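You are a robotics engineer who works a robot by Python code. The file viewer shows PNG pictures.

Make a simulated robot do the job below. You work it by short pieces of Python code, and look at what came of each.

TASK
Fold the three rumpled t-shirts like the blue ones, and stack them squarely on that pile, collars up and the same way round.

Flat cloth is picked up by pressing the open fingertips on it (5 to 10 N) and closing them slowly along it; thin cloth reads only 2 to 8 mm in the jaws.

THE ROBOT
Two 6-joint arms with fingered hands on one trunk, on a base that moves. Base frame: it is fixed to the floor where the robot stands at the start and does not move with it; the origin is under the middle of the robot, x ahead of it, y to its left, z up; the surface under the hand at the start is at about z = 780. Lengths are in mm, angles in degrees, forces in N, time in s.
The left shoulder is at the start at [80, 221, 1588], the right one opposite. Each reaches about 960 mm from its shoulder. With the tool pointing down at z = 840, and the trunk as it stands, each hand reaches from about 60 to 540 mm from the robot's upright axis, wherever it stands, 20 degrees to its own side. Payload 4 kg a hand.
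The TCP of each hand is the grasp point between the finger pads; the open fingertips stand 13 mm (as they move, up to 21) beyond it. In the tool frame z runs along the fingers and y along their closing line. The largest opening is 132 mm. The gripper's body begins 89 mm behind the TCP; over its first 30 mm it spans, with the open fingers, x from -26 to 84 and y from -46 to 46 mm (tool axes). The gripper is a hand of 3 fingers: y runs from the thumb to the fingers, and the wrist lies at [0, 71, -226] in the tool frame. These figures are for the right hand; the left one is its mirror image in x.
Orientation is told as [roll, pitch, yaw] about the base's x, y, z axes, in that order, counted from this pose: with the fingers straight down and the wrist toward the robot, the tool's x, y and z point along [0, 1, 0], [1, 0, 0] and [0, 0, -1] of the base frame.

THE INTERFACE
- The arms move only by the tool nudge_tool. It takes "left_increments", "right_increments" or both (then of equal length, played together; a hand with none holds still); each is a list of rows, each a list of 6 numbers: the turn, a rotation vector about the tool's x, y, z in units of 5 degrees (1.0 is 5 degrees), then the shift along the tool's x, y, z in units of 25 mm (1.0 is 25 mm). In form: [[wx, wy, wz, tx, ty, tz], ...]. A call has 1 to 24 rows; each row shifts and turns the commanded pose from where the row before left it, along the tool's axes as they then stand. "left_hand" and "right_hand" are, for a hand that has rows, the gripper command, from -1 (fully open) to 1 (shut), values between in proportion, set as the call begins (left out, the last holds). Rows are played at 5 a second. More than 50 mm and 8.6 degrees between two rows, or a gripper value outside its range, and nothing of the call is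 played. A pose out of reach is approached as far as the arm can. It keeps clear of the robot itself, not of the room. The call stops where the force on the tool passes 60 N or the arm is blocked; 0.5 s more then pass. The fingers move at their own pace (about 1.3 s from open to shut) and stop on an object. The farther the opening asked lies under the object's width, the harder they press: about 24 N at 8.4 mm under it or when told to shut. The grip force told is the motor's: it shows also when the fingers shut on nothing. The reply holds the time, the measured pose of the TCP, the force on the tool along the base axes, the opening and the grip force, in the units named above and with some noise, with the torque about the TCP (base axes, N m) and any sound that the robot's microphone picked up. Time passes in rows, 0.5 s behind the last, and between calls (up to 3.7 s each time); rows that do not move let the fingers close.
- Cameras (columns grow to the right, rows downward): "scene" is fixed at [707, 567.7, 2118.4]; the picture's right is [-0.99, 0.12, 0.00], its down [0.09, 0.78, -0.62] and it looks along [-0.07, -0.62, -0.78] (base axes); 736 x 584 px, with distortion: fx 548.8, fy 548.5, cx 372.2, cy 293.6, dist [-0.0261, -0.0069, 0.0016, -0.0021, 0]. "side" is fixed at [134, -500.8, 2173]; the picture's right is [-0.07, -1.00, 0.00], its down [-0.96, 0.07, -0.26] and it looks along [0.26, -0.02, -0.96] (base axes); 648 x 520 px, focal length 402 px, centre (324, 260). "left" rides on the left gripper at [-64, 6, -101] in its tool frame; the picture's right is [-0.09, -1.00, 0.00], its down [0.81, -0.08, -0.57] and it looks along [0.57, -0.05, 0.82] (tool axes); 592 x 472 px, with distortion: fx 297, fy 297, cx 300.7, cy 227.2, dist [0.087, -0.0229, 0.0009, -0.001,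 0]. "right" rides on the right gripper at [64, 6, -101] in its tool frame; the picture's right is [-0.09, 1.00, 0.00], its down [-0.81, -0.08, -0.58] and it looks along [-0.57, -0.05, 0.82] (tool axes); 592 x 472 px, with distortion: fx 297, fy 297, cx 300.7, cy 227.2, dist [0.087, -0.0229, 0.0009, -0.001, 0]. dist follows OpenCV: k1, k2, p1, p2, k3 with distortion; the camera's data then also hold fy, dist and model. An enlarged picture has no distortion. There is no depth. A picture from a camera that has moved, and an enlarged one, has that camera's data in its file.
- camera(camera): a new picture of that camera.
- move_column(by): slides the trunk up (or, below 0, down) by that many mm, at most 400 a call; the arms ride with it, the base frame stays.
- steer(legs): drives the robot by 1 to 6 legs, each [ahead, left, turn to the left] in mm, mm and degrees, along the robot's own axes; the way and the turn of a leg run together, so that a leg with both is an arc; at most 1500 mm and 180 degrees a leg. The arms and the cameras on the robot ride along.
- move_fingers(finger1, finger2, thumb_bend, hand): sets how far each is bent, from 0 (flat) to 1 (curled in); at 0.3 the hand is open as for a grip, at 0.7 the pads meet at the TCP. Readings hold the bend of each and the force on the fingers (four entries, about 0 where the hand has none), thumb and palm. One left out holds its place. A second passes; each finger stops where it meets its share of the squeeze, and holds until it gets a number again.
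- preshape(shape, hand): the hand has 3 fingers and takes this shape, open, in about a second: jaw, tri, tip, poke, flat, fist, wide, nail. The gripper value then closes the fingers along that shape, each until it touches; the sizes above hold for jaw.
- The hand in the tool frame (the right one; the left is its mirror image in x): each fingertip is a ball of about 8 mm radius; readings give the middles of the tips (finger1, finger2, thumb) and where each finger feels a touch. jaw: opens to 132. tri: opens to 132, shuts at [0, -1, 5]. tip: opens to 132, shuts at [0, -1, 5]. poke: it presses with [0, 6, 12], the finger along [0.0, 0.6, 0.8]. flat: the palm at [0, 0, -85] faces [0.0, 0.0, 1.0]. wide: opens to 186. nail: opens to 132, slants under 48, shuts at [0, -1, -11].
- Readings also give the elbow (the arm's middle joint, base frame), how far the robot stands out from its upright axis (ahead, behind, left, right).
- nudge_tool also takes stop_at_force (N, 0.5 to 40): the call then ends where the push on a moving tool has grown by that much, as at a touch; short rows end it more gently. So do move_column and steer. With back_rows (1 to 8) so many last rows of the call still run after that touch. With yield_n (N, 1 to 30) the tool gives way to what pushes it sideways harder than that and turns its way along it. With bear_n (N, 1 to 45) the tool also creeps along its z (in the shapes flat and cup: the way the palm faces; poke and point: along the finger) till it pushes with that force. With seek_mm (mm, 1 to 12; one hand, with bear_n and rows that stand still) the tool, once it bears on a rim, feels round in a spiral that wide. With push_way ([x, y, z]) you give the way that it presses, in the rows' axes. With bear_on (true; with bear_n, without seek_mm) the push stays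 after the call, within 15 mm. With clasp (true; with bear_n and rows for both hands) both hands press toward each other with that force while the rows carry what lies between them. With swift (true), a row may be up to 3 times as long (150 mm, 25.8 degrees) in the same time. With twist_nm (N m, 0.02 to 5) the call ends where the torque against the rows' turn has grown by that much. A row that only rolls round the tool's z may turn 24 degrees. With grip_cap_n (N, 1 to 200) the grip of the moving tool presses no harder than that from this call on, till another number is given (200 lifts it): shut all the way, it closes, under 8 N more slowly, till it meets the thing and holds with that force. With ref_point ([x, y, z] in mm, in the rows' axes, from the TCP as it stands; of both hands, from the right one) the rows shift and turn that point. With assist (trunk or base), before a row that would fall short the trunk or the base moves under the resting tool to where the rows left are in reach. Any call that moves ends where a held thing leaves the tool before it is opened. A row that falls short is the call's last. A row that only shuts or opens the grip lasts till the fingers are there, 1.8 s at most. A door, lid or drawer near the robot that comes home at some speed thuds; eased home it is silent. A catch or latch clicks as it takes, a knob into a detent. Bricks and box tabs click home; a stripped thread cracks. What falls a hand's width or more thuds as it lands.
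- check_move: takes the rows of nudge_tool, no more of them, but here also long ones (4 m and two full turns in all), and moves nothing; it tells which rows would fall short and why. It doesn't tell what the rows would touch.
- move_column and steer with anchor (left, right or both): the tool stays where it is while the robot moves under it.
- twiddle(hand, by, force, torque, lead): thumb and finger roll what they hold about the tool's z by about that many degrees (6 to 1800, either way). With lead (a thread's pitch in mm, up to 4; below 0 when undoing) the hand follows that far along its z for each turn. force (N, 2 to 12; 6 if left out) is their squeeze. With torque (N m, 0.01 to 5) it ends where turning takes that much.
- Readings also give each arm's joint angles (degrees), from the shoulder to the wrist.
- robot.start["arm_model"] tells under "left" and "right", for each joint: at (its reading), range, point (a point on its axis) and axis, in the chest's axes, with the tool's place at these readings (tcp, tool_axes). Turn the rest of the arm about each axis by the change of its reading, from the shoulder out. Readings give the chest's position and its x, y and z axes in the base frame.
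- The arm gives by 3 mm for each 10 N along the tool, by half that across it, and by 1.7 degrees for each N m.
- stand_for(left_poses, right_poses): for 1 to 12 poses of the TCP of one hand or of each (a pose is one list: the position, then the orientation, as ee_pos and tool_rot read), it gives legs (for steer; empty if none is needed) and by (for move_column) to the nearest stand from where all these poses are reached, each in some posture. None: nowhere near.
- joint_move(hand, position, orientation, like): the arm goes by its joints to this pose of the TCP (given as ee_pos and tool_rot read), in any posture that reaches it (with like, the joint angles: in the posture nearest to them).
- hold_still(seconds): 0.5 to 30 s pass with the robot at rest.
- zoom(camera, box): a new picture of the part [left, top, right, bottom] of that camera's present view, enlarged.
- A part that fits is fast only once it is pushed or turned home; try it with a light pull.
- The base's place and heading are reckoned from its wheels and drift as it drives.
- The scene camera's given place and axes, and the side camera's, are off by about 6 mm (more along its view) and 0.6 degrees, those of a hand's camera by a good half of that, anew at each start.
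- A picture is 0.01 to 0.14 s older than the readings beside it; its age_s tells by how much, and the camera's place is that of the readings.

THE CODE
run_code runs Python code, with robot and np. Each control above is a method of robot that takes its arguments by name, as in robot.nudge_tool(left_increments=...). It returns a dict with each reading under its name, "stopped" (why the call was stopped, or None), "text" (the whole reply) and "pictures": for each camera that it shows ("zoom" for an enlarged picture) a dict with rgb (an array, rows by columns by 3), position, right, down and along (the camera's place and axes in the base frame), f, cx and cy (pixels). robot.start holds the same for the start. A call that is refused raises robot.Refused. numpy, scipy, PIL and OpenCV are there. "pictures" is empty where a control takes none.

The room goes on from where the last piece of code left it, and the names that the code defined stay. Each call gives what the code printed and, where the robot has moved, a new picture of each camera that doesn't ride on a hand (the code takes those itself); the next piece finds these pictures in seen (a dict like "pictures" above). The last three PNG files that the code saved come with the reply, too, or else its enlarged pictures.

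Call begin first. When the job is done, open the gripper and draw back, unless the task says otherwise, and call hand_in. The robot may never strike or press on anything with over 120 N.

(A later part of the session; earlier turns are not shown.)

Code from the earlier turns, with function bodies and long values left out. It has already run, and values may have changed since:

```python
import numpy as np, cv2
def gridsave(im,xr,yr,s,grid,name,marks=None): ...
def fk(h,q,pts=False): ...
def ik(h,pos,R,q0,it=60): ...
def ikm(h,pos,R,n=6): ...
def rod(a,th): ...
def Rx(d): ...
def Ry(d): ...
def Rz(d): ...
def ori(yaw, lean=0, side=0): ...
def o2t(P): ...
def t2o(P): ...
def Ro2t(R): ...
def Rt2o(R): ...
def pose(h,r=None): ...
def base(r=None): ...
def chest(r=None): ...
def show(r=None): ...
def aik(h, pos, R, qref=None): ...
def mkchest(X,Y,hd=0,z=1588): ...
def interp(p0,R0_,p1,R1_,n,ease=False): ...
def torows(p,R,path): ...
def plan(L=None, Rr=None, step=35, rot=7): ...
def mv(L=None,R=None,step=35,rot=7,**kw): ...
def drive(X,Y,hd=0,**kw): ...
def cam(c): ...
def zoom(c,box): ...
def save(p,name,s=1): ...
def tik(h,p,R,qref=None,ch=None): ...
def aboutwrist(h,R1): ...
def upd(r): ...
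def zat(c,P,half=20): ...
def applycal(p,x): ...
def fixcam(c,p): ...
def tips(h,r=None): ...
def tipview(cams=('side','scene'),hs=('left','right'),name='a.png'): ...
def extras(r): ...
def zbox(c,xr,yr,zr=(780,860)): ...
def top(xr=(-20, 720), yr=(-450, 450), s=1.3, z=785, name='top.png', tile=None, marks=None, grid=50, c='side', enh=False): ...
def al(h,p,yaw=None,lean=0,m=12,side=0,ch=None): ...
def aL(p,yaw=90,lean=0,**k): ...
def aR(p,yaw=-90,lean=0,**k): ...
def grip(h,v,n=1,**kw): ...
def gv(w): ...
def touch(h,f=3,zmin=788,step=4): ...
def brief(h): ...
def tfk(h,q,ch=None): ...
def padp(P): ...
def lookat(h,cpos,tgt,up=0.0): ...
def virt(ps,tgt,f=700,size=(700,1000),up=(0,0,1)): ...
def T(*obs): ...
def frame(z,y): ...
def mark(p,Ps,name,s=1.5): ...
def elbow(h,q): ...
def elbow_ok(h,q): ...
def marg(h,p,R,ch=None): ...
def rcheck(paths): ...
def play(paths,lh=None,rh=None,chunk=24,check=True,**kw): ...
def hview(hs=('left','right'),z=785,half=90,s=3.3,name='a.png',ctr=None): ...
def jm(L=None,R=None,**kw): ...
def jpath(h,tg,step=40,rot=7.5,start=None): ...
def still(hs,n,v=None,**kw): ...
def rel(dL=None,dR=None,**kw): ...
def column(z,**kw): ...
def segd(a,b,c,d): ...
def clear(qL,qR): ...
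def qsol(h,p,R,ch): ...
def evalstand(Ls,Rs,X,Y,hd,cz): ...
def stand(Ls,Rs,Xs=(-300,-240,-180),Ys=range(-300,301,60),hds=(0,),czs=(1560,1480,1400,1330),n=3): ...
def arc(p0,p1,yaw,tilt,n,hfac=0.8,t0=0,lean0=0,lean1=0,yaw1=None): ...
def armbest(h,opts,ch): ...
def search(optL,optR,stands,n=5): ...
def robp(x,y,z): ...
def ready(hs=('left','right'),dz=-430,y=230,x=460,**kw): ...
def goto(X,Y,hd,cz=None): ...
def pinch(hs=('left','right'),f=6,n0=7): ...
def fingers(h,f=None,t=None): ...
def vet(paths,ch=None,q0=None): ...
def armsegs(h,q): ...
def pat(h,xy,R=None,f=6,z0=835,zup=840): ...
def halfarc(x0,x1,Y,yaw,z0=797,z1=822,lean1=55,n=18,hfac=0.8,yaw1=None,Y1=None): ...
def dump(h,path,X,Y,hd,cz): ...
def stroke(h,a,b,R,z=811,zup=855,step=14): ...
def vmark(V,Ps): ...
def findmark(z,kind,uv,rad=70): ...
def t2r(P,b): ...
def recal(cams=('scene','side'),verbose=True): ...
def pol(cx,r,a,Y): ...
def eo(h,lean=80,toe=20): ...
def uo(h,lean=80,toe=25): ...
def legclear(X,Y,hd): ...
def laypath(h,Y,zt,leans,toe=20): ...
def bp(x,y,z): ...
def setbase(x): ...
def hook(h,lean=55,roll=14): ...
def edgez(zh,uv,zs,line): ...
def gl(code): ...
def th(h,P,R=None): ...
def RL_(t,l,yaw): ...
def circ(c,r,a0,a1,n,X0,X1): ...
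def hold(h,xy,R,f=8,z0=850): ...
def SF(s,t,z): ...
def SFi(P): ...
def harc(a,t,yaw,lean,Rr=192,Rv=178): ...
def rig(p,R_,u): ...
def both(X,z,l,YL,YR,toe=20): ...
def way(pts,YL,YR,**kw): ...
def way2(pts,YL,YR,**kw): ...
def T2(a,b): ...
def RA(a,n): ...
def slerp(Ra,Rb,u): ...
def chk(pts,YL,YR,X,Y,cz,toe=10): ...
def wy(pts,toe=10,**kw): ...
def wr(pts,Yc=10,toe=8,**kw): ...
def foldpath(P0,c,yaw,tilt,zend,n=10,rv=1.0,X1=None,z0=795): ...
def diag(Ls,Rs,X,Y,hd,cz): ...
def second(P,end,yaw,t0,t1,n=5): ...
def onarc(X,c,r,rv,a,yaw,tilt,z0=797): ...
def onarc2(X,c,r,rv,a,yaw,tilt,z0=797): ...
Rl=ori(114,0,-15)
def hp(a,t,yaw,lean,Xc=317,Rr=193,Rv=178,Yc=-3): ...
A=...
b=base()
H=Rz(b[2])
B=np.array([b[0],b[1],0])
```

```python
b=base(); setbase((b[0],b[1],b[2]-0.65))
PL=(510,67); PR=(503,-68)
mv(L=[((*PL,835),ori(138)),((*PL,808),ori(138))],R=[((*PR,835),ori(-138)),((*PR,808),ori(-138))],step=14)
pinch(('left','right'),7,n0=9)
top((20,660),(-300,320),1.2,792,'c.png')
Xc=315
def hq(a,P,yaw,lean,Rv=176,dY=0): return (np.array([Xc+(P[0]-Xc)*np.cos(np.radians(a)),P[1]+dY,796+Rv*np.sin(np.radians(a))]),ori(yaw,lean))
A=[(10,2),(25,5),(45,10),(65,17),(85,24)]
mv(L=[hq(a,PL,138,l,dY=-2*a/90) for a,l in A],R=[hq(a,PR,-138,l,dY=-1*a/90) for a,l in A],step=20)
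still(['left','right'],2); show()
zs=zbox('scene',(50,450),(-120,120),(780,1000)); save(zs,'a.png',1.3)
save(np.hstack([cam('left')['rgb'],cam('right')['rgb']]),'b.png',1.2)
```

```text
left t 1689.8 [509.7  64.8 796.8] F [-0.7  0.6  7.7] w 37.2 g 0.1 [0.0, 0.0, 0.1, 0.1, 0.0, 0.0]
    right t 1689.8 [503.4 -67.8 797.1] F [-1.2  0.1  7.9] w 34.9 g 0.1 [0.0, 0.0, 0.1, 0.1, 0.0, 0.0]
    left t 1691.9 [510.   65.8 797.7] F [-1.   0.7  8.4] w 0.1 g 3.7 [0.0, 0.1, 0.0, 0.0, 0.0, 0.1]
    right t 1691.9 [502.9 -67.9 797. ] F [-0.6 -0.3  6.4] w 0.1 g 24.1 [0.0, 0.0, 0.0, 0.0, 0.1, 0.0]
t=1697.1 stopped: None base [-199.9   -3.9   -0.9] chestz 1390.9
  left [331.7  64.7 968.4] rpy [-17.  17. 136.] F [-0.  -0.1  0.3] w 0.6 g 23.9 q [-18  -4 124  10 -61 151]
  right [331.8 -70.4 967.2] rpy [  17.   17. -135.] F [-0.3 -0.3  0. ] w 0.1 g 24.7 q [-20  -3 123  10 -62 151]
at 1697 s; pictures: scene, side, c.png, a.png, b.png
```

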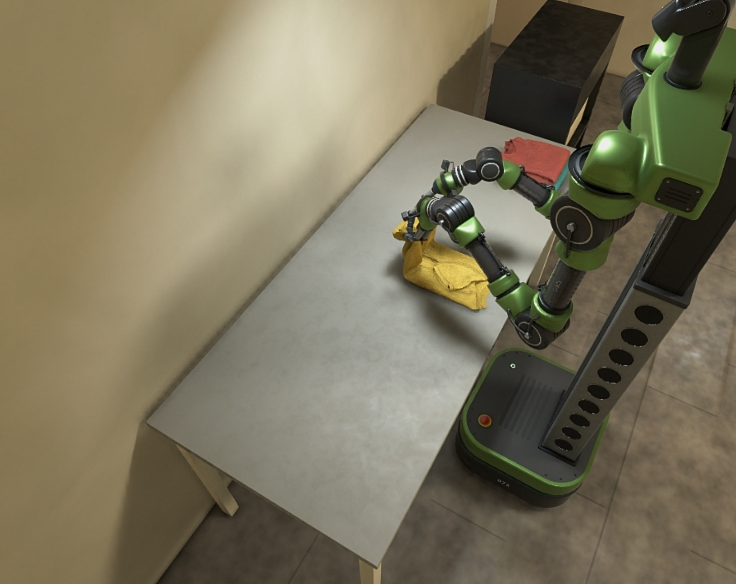

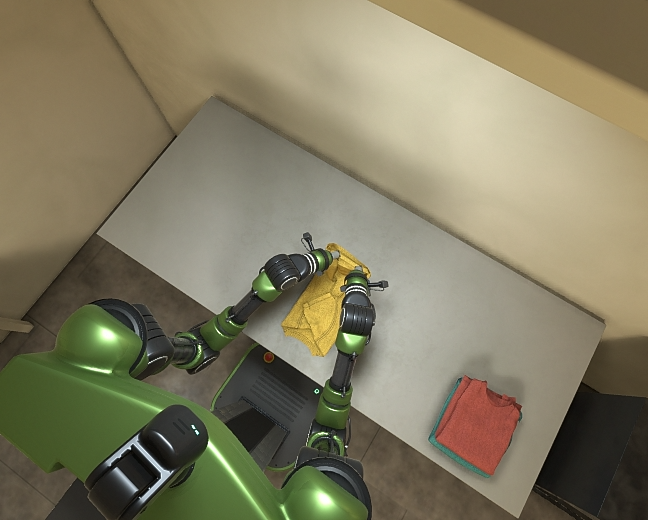

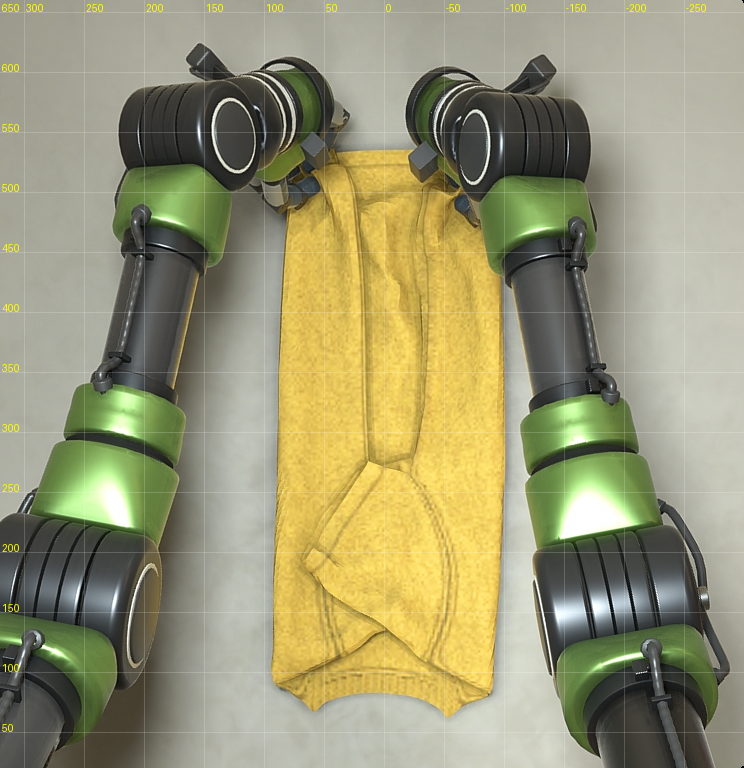

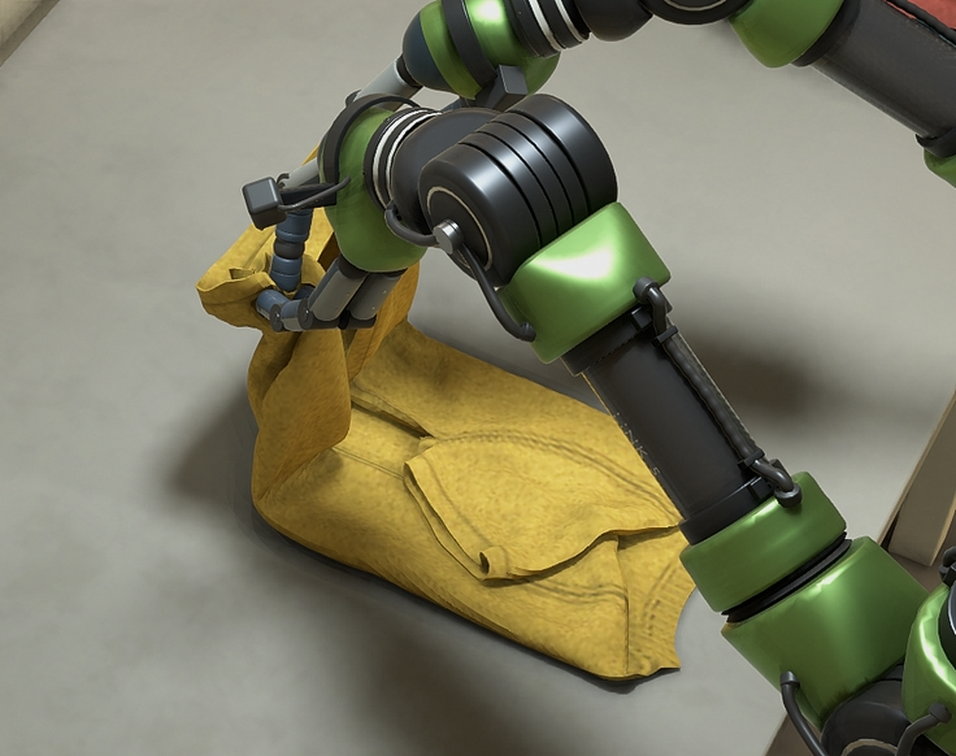

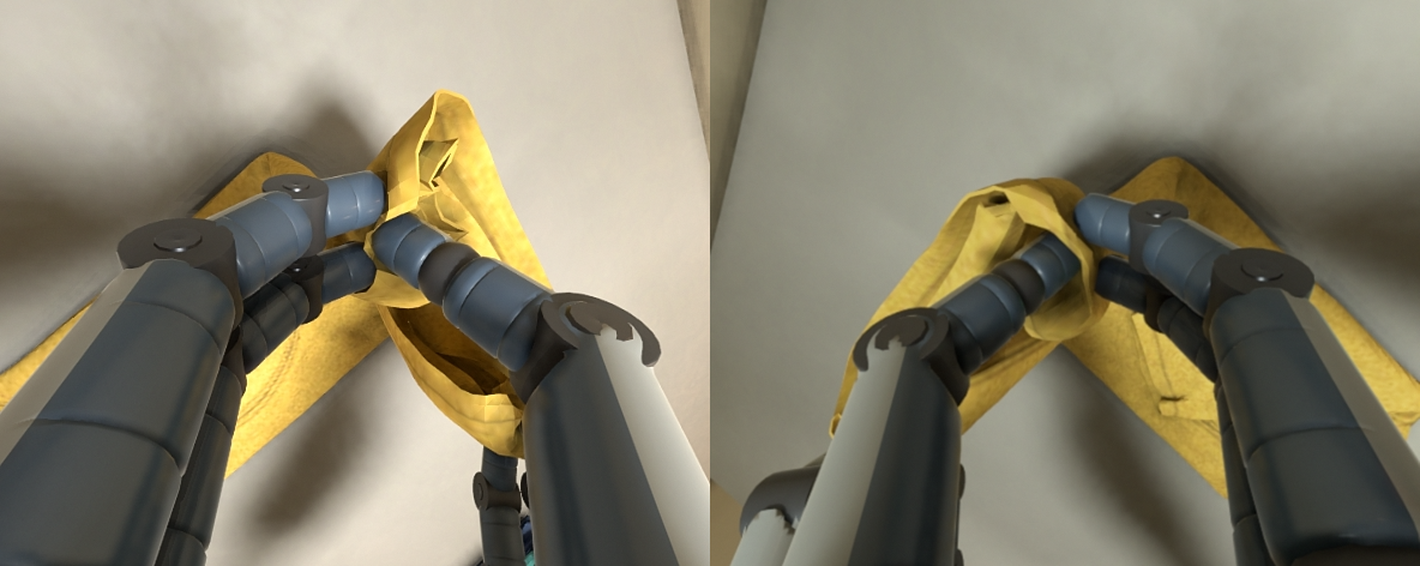

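```python
b=base(); drive(-450,b[1]+3,b[2],anchor='both')
column(1310,anchor='both')
recal(); b=base(); print(b); setbase((b[0],b[1],b[2]-0.3))
tipview(cams=('side',),name='c.png'); show()
Xc=315
A=[(100,28,137),(120,36,135),(140,43,132),(157,48,130)]
mv(L=[hq(a,PL,y,l,dY=0) for a,l,y in A],R=[hq(a,PR,-y,l,dY=1) for a,l,y in A],step=18)
still(['left','right'],2); show()
top((0,400),(-200,200),2.2,800,'a.png')
zs=zbox('scene',(50,350),(-120,120),(780,900)); save(zs,'b.png',1.3)
```

```text
recal ['red', 'led'] [-1.98  6.11  0.36]
[-4.50776446e+02  1.97142164e+00 -3.85405485e-01]
t=1704.8 stopped: None base [-450.8    2.    -0.7] chestz 1312.1
  left [329.   74.9 968.2] rpy [-17.  18. 136.] F [ 0.6 -0.5 -0.6] w 0.6 g 23.9 q [-10  35  83  18 -61 143]
  right [330.7 -59.7 969. ] rpy [  17.   17. -135.] F [-0.3  0.3  0.1] w 0.1 g 23.2 q [-12  36  81  19 -61 142]
t=1708.8 stopped: None base [-450.8    2.    -0.7] chestz 1310.2
  left [136.5  67.3 864.5] rpy [-40.  29. 120.] F [ 1.3  0.2 -0.1] w 0.6 g 23.9 q [-18  -8 113  23 -29 122]
  right [141.5 -66.6 863.7] rpy [  40.   29. -119.] F [ 0.  -0.7  0.2] w 0.1 g 24.2 q [-17  -8 112  28 -29 116]
at 1709 s; pictures: scene, side, c.png, a.png, b.png
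```

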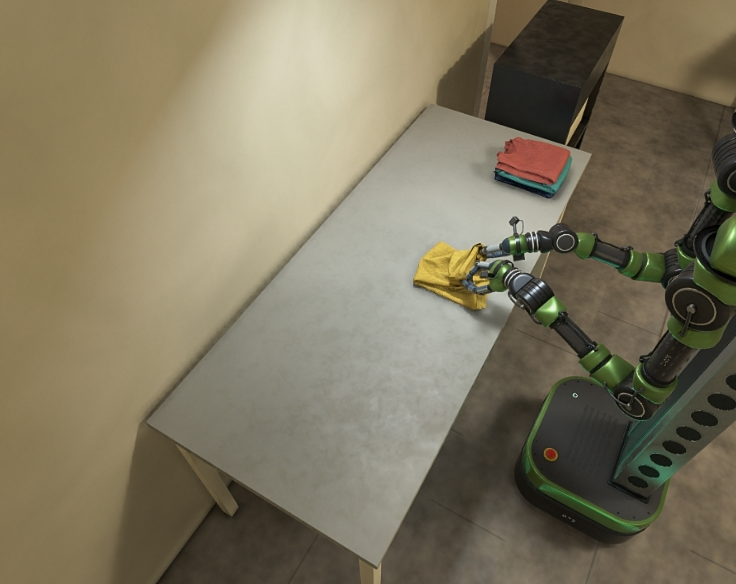

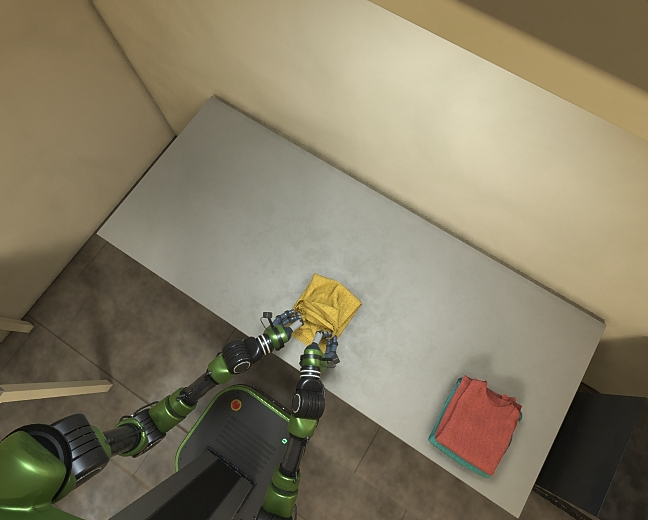

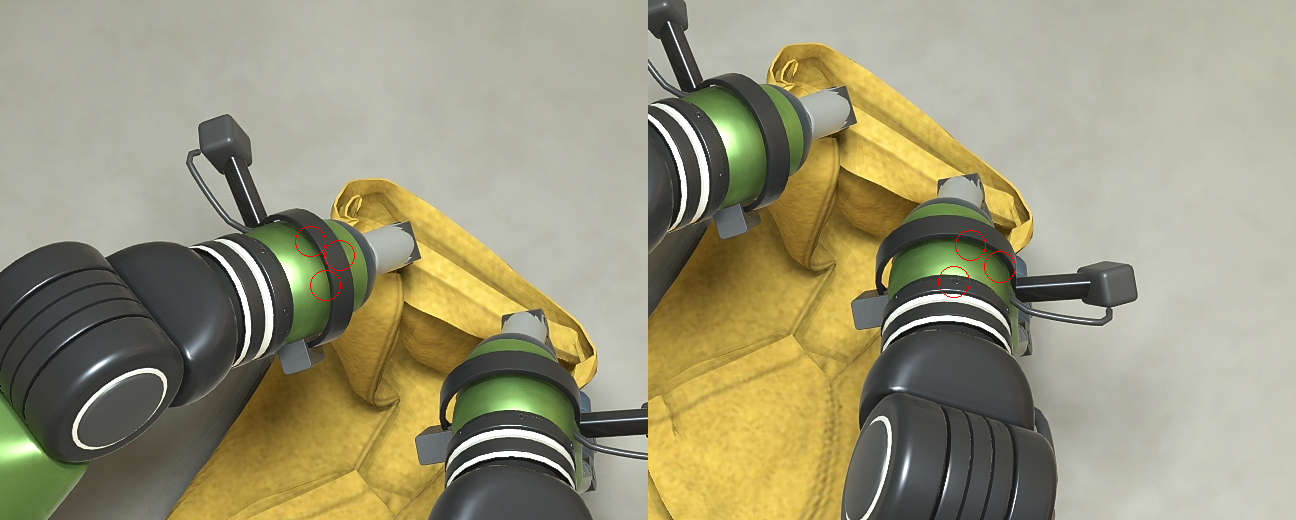

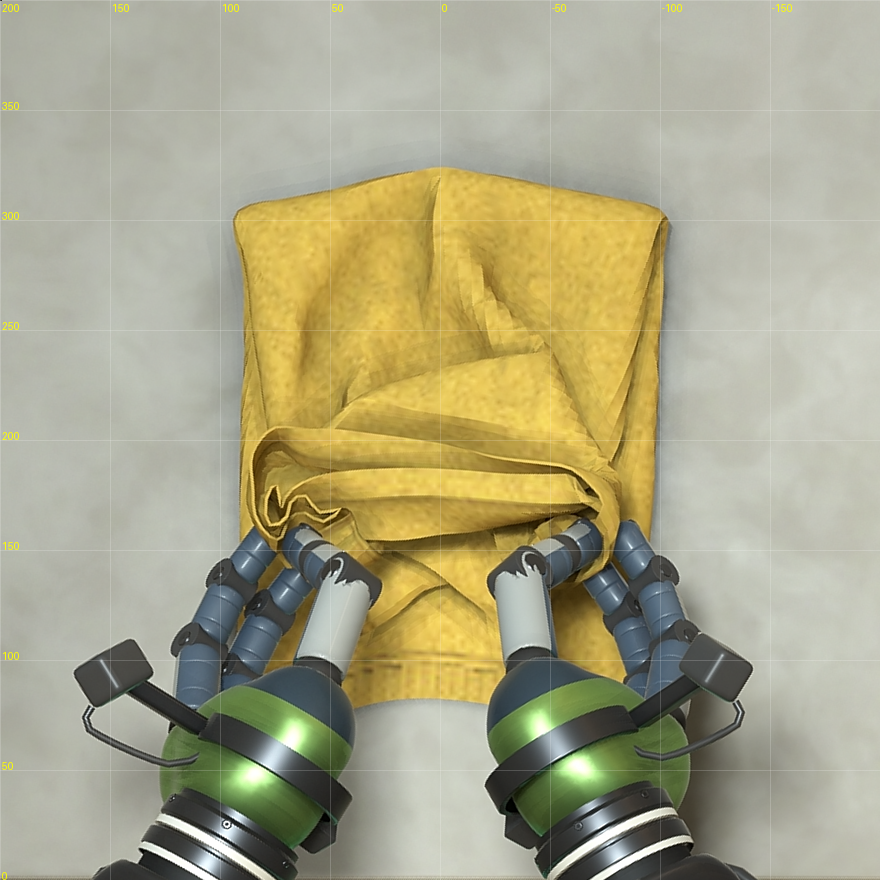

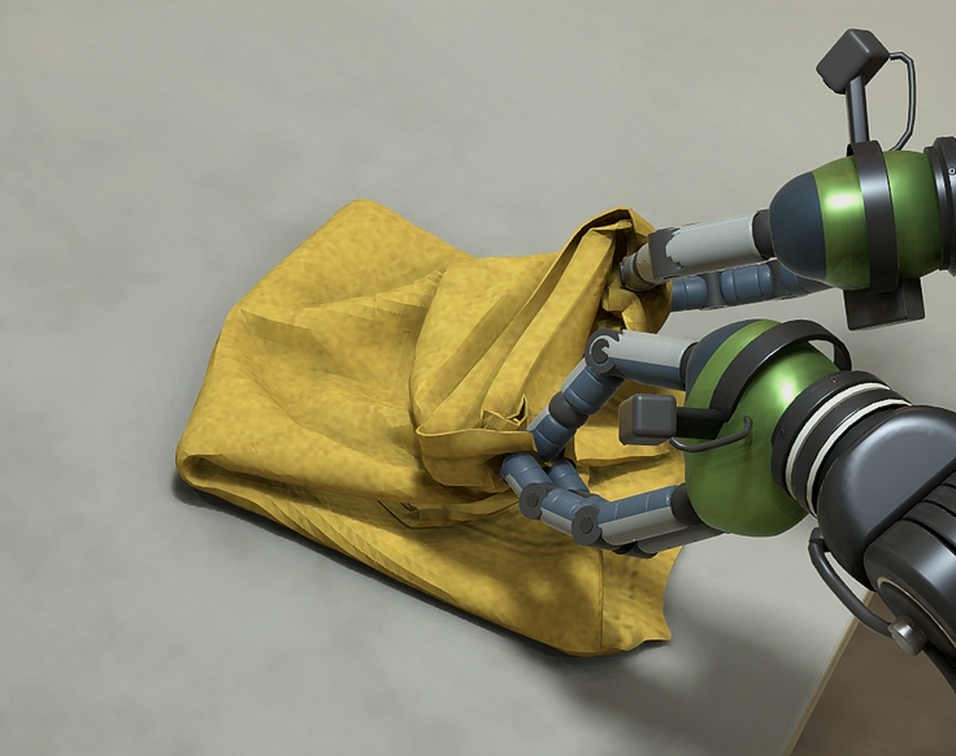

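```python
mv(L=[((124,70,842),ori(129,50)),((119,71,827),ori(128,51))],R=[((129,-69,842),ori(-129,50)),((123,-70,827),ori(-128,51))],step=10)
brief('left'); brief('right')
grip(['left','right'],gv(20),4)
pL=pose('left')[0]; pR=pose('right')[0]
mv(L=[(pL+[-22,2,8],None),(pL+[-45,6,30],None),(pL+[-55,30,90],ori(120,35))],R=[(pR+[-22,-2,8],None),(pR+[-45,-6,30],None),(pR+[-55,-30,90],ori(-120,35))],step=14)
jm(L=((100,220,950),ori(110,25)),R=((100,-220,950),ori(-110,25)))
top((0,400),(-200,200),2.2,805,'a.png')
zs=zbox('scene',(50,350),(-120,120),(780,860)); save(zs,'b.png',1.3)
```

```text
left t 1711.3 [117.3  70.7 827.2] F [ 1.5  0.6 -0.4] w 0.6 g 24.2 [0.0, 0.1, 0.0, 0.1, 0.0, 0.0]
    right t 1711.3 [123.1 -70.5 826.7] F [-0.3  0.   0.4] w 0.1 g 24.1 [0.1, 0.1, 0.1, 0.1, 0.0, 0.0]
at 1718 s; pictures: scene, side, a.png, b.png
```

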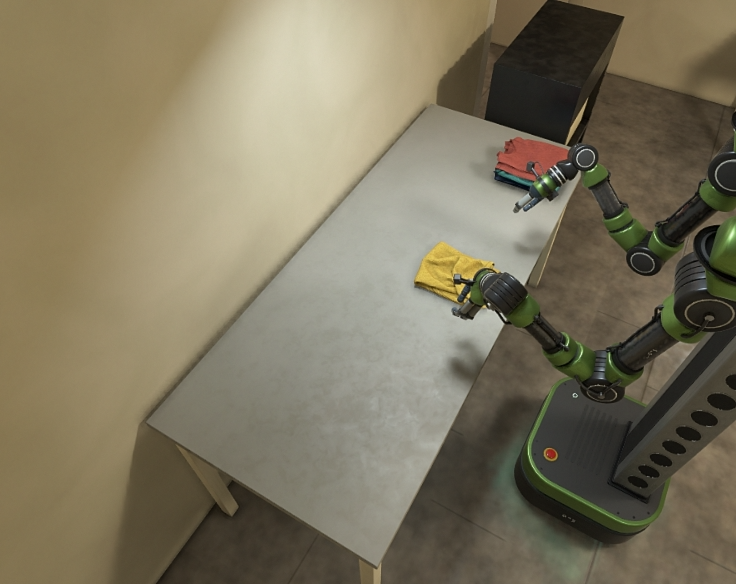

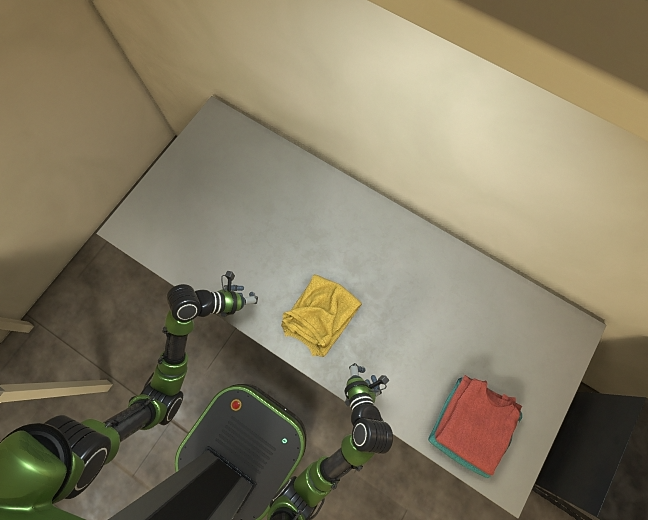

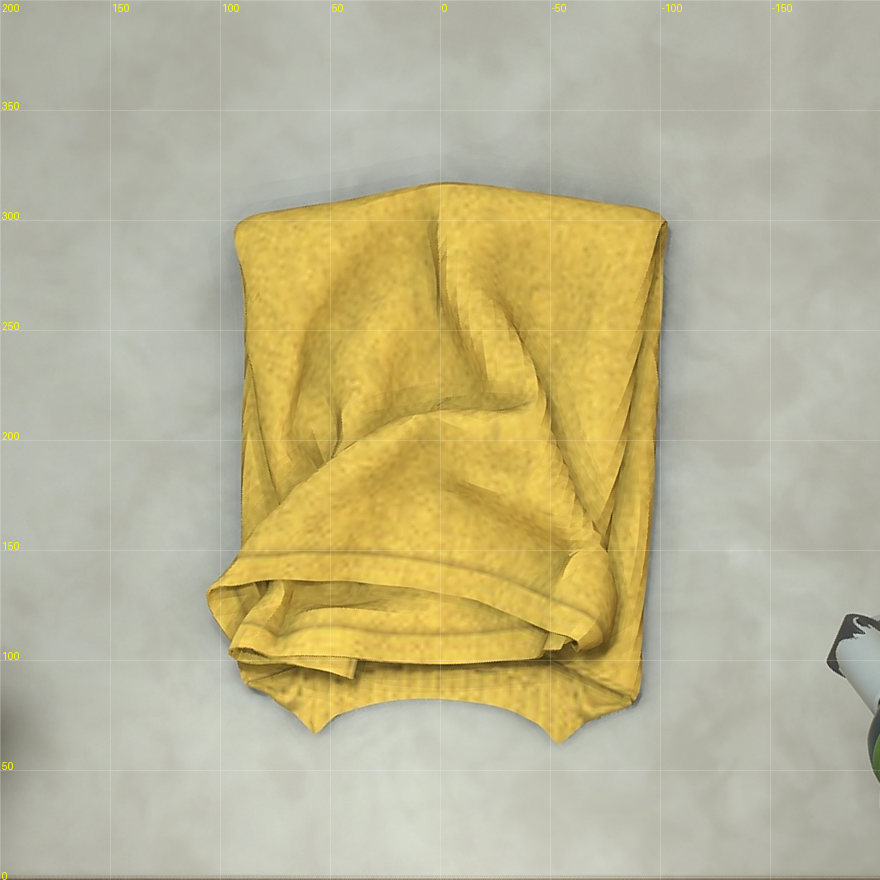

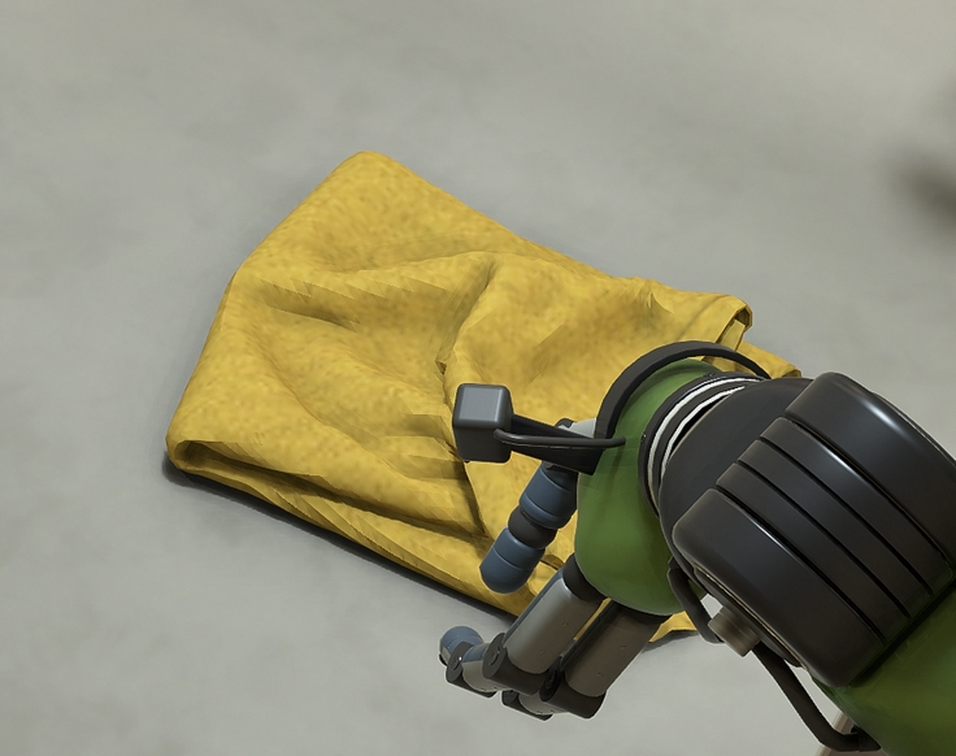

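```python
goto(-300,0,0,1470); recal(); b=base(); setbase((b[0],b[1],b[2]-0.3))
hold('right',(285,-55),ori(-100),f=8)
Rl=ori(115,12,-8)
jm(L=((170,60,890),Rl),lh=1)
stroke('left',(172,45),(120,42),Rl,z=811,step=9); brief('left')
mv(L=[((110,60,880),Rl),((110,200,930),Rl)])
top((0,400),(-200,200),2.2,805,'a.png')
```

```text
recal ['red', 'led'] [ 1.55 -6.7   0.2 ]
  EXTRA {'right_still pressing with': 8}
    right t 1729.8 [285.  -54.7 799.8] F [-0.9 -0.9  7.1] w 0.1 g 23.6 [0.0, 0.0, 0.0, 0.0, 0.0, 0.1]
  EXTRA {'right_still pressing with': 8}
  EXTRA {'right_still pressing with': 8}
  EXTRA {'right_still pressing with': 8}
    left t 1736.2 [114.6  43.4 837.9] F [ 0.4 -0.3  0. ] w 0.0 g 24.0 [0.0, 0.1, 0.0, 0.0, 0.0, 0.0]
  EXTRA {'right_still pressing with': 8}
at 1738 s; pictures: scene, side, a.png
```

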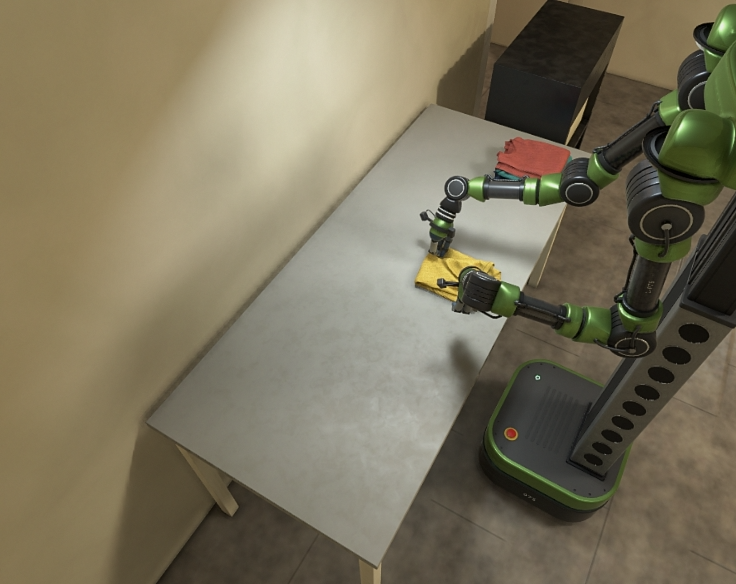

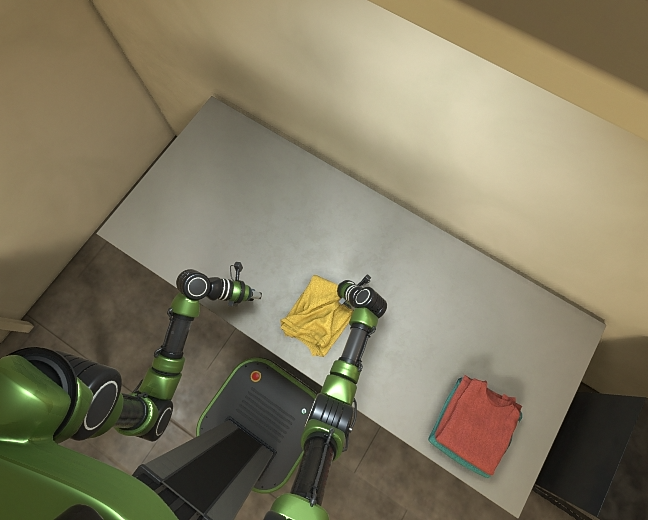

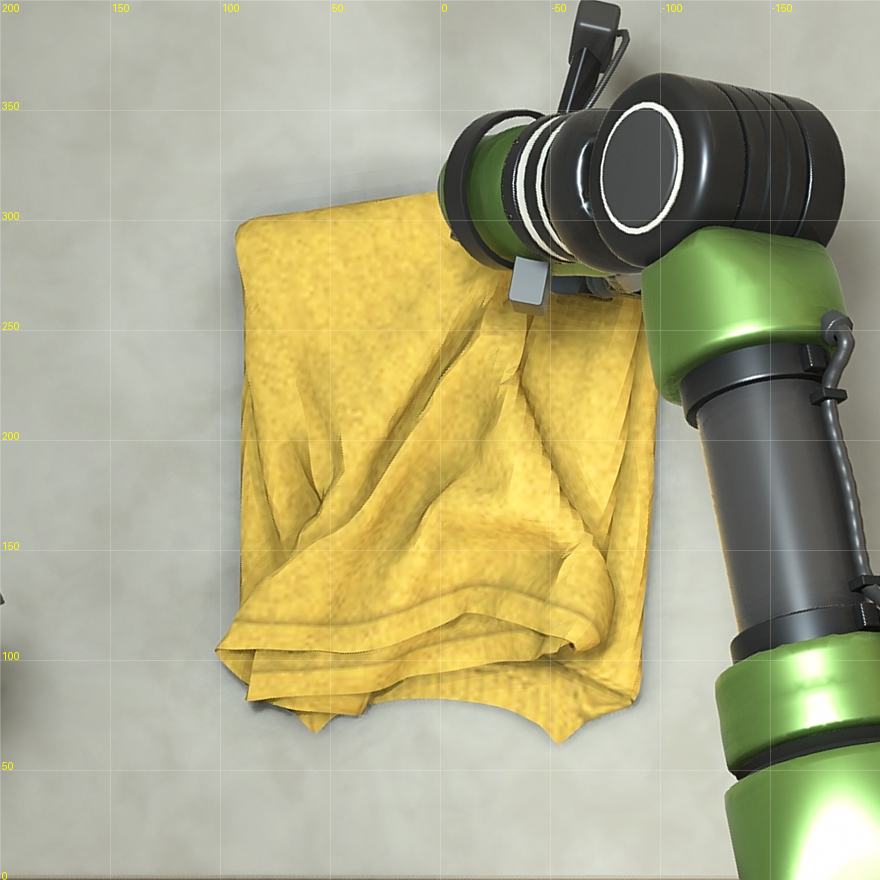

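```python
mv(R=[((285,-55,850),None)])
RLs=ori(95,5,-20); RRs=ori(-95,5,20)
def spread(X,yl0,yl1,yr0,yr1,z,X1=None,step=8):
    X1=X if X1 is None else X1
    mv(L=[((X,yl0+10,860),RLs),((X,yl0,z+18),RLs)],R=[((X,yr0-10,860),RRs),((X,yr0,z+18),RRs)],step=30)
    mv(L=[((X,yl0,z),RLs),((X1,yl1,z-1),RLs),((X1,yl1+6,z+28),RLs)],R=[((X,yr0,z),RRs),((X1,yr1,z-1),RRs),((X1,yr1-6,z+28),RRs)],step=step)
b=base(); print(evalstand([(np.array([180,35,810.]),RLs)],[(np.array([180,-35,810.]),RRs)],b[0],b[1],0,1470))
spread(182,36,72,-36,-80,808,X1=176)
mv(L=[((150,200,930),ori(110,10))],R=[((150,-200,930),ori(-110,10))])
top((0,400),(-200,200),2.2,805,'a.png')
```

```text
(np.float64(40.9718815737686), np.float64(20.0309968397232))
at 1747 s; pictures: scene, side, a.png
```

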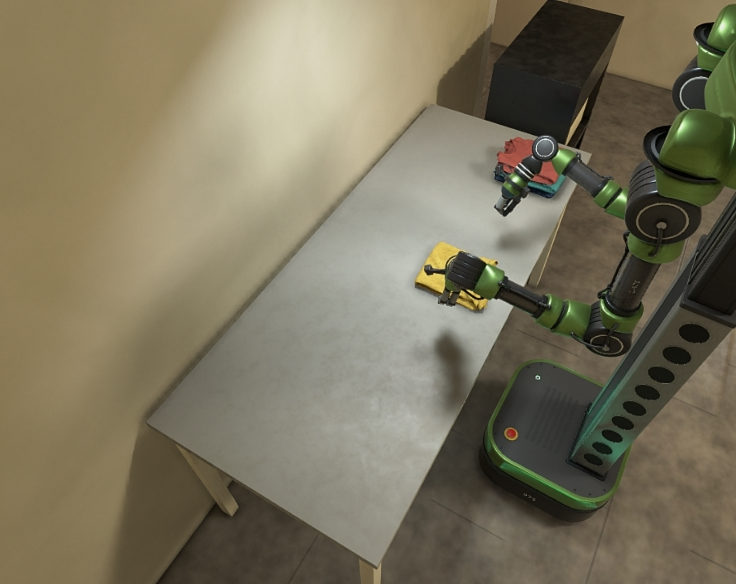

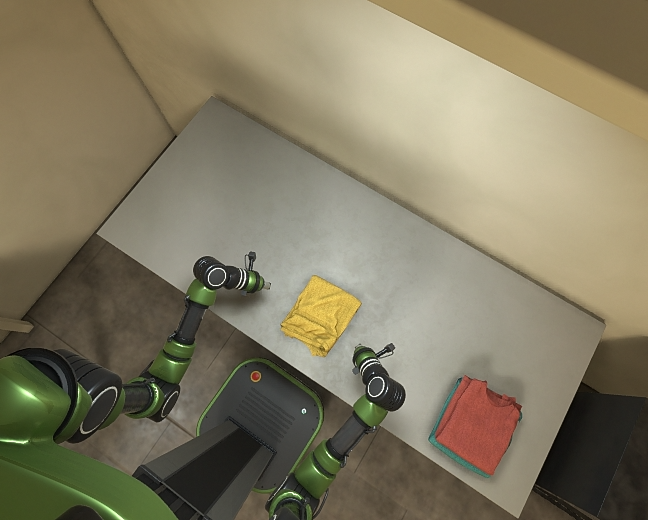

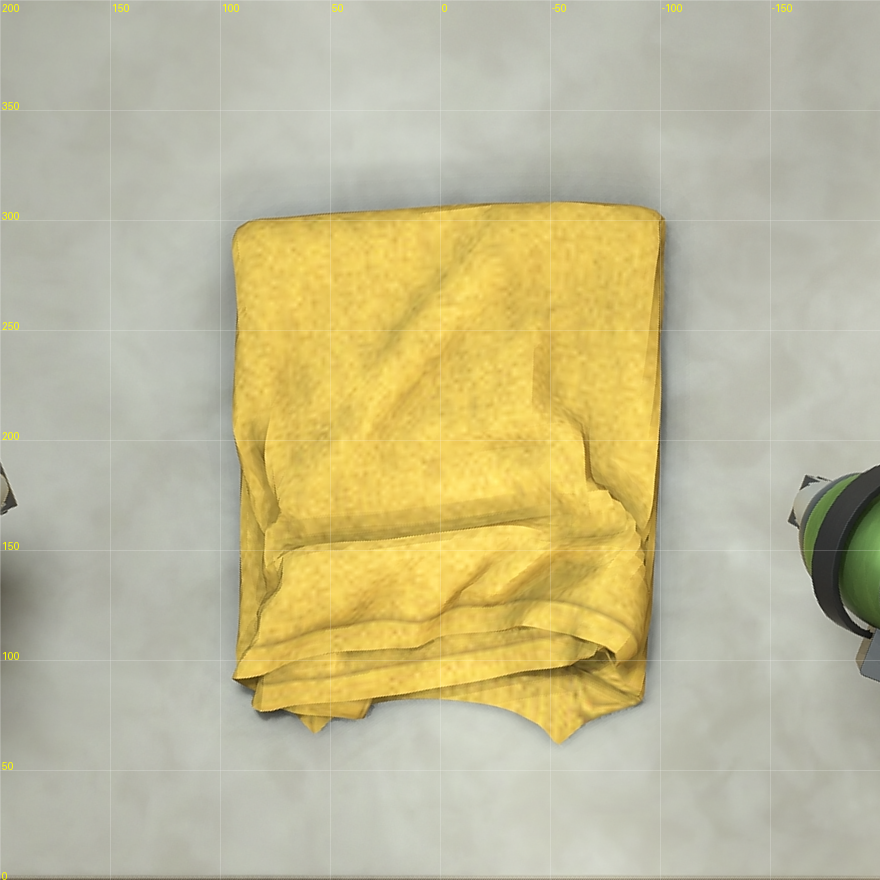

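```python
hold('left',(283,40),ori(100),f=8)
Rr_=ori(-115,12,8)
jm(R=((150,-50,890),Rr_),rh=1)
stroke('right',(148,-38),(118,-44),Rr_,z=812,step=8); brief('right')
mv(R=[((110,-60,880),Rr_),((110,-200,930),Rr_)])
mv(L=[((283,40,850),None),((200,200,930),ori(110,10))])
top((0,400),(-200,200),2.2,805,'a.png')
zs=zbox('scene',(50,330),(-110,110),(780,830)); save(zs,'b.png',1.3)
```

```text
EXTRA {'left_still pressing with': 8}
    left t 1753.0 [284.4  38.6 799.2] F [-0.2  0.3  8.5] w 0.0 g 23.9 [0.0, 0.0, 0.1, 0.0, 0.0, 0.0]
  EXTRA {'left_still pressing with': 8}
  EXTRA {'left_still pressing with': 8}
  EXTRA {'left_still pressing with': 8}
    right t 1758.3 [113.8 -45.4 836.2] F [ 0.3  0.4 -0.5] w 0.1 g 24.5 [0.0, 0.0, 0.1, 0.0, 0.1, 0.0]
  EXTRA {'left_still pressing with': 8}
at 1767 s; pictures: scene, side, a.png, b.png
```

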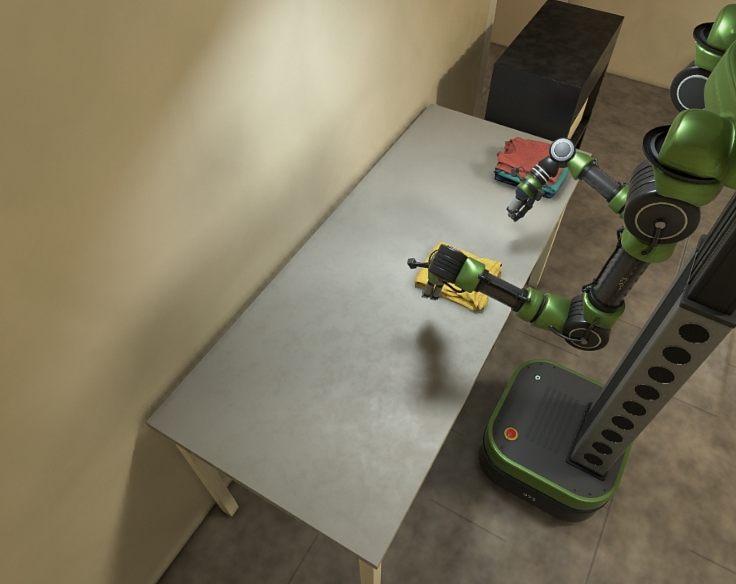

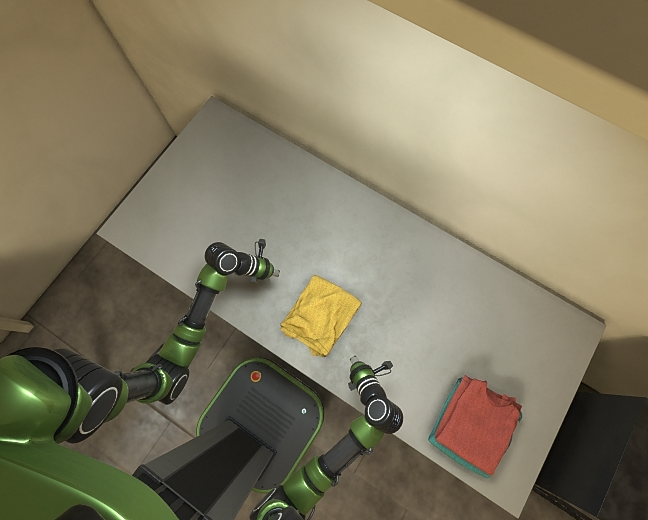

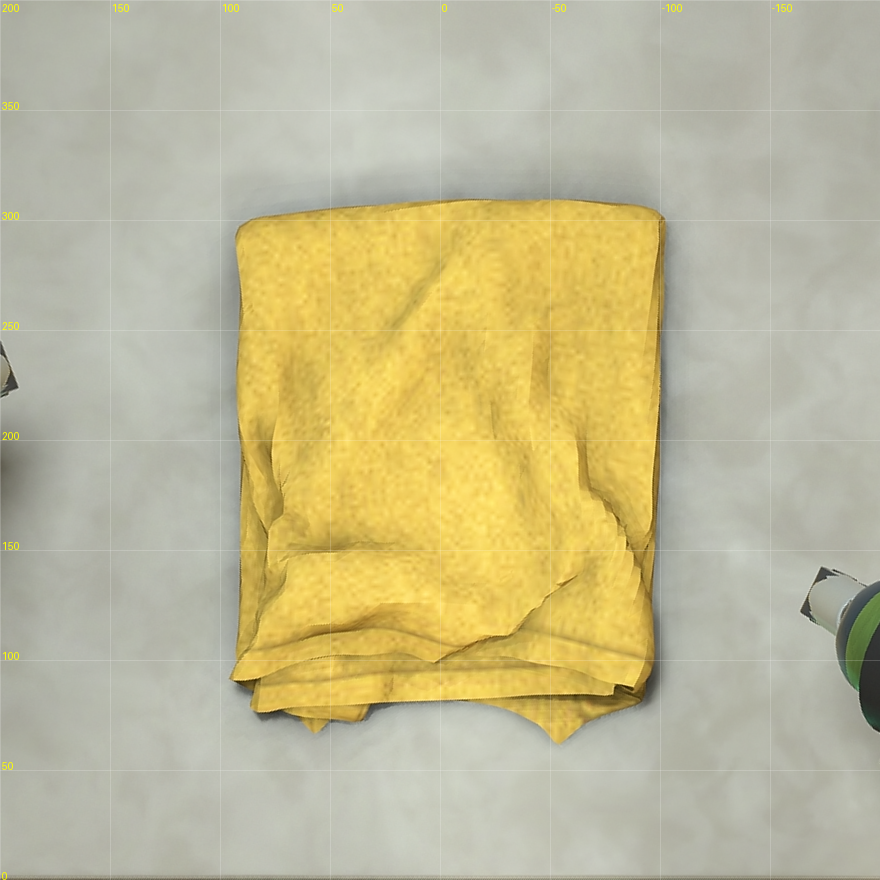

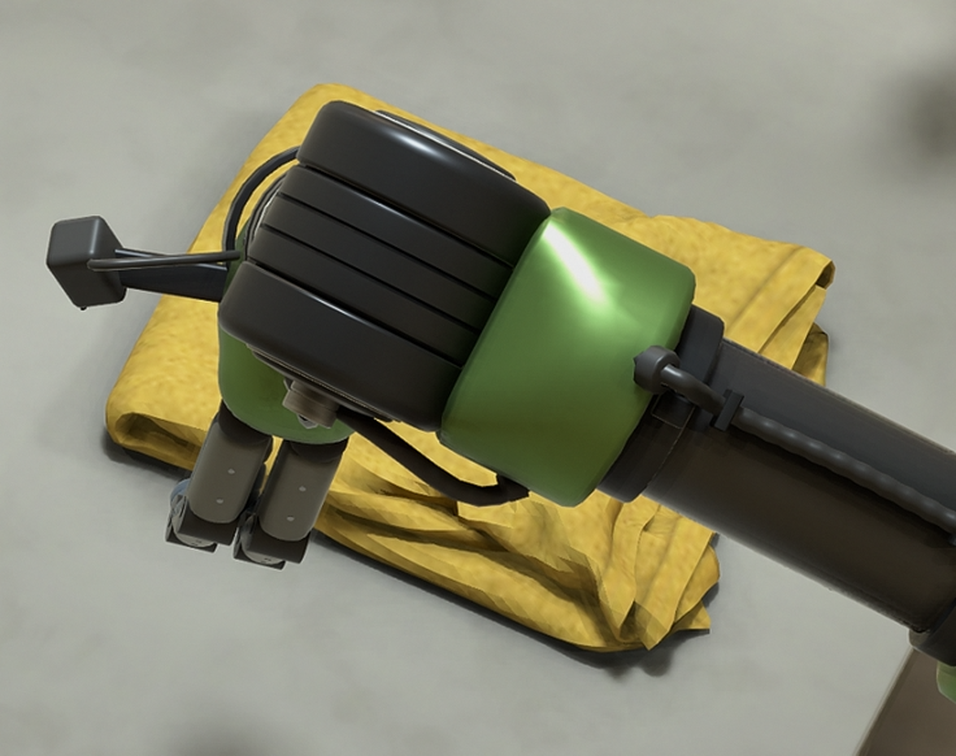

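```python
spread(142,42,86,-40,-52,809,X1=136)
mv(L=[((60,230,940),ori(110,10))],R=[((100,-200,930),ori(-110,10))])
top((0,400),(-200,200),2.2,805,'a.png')
zs=zbox('scene',(50,330),(-110,110),(780,830)); save(zs,'b.png',1.3)
```

```text
at 1782 s; pictures: scene, side, a.png, b.png
```

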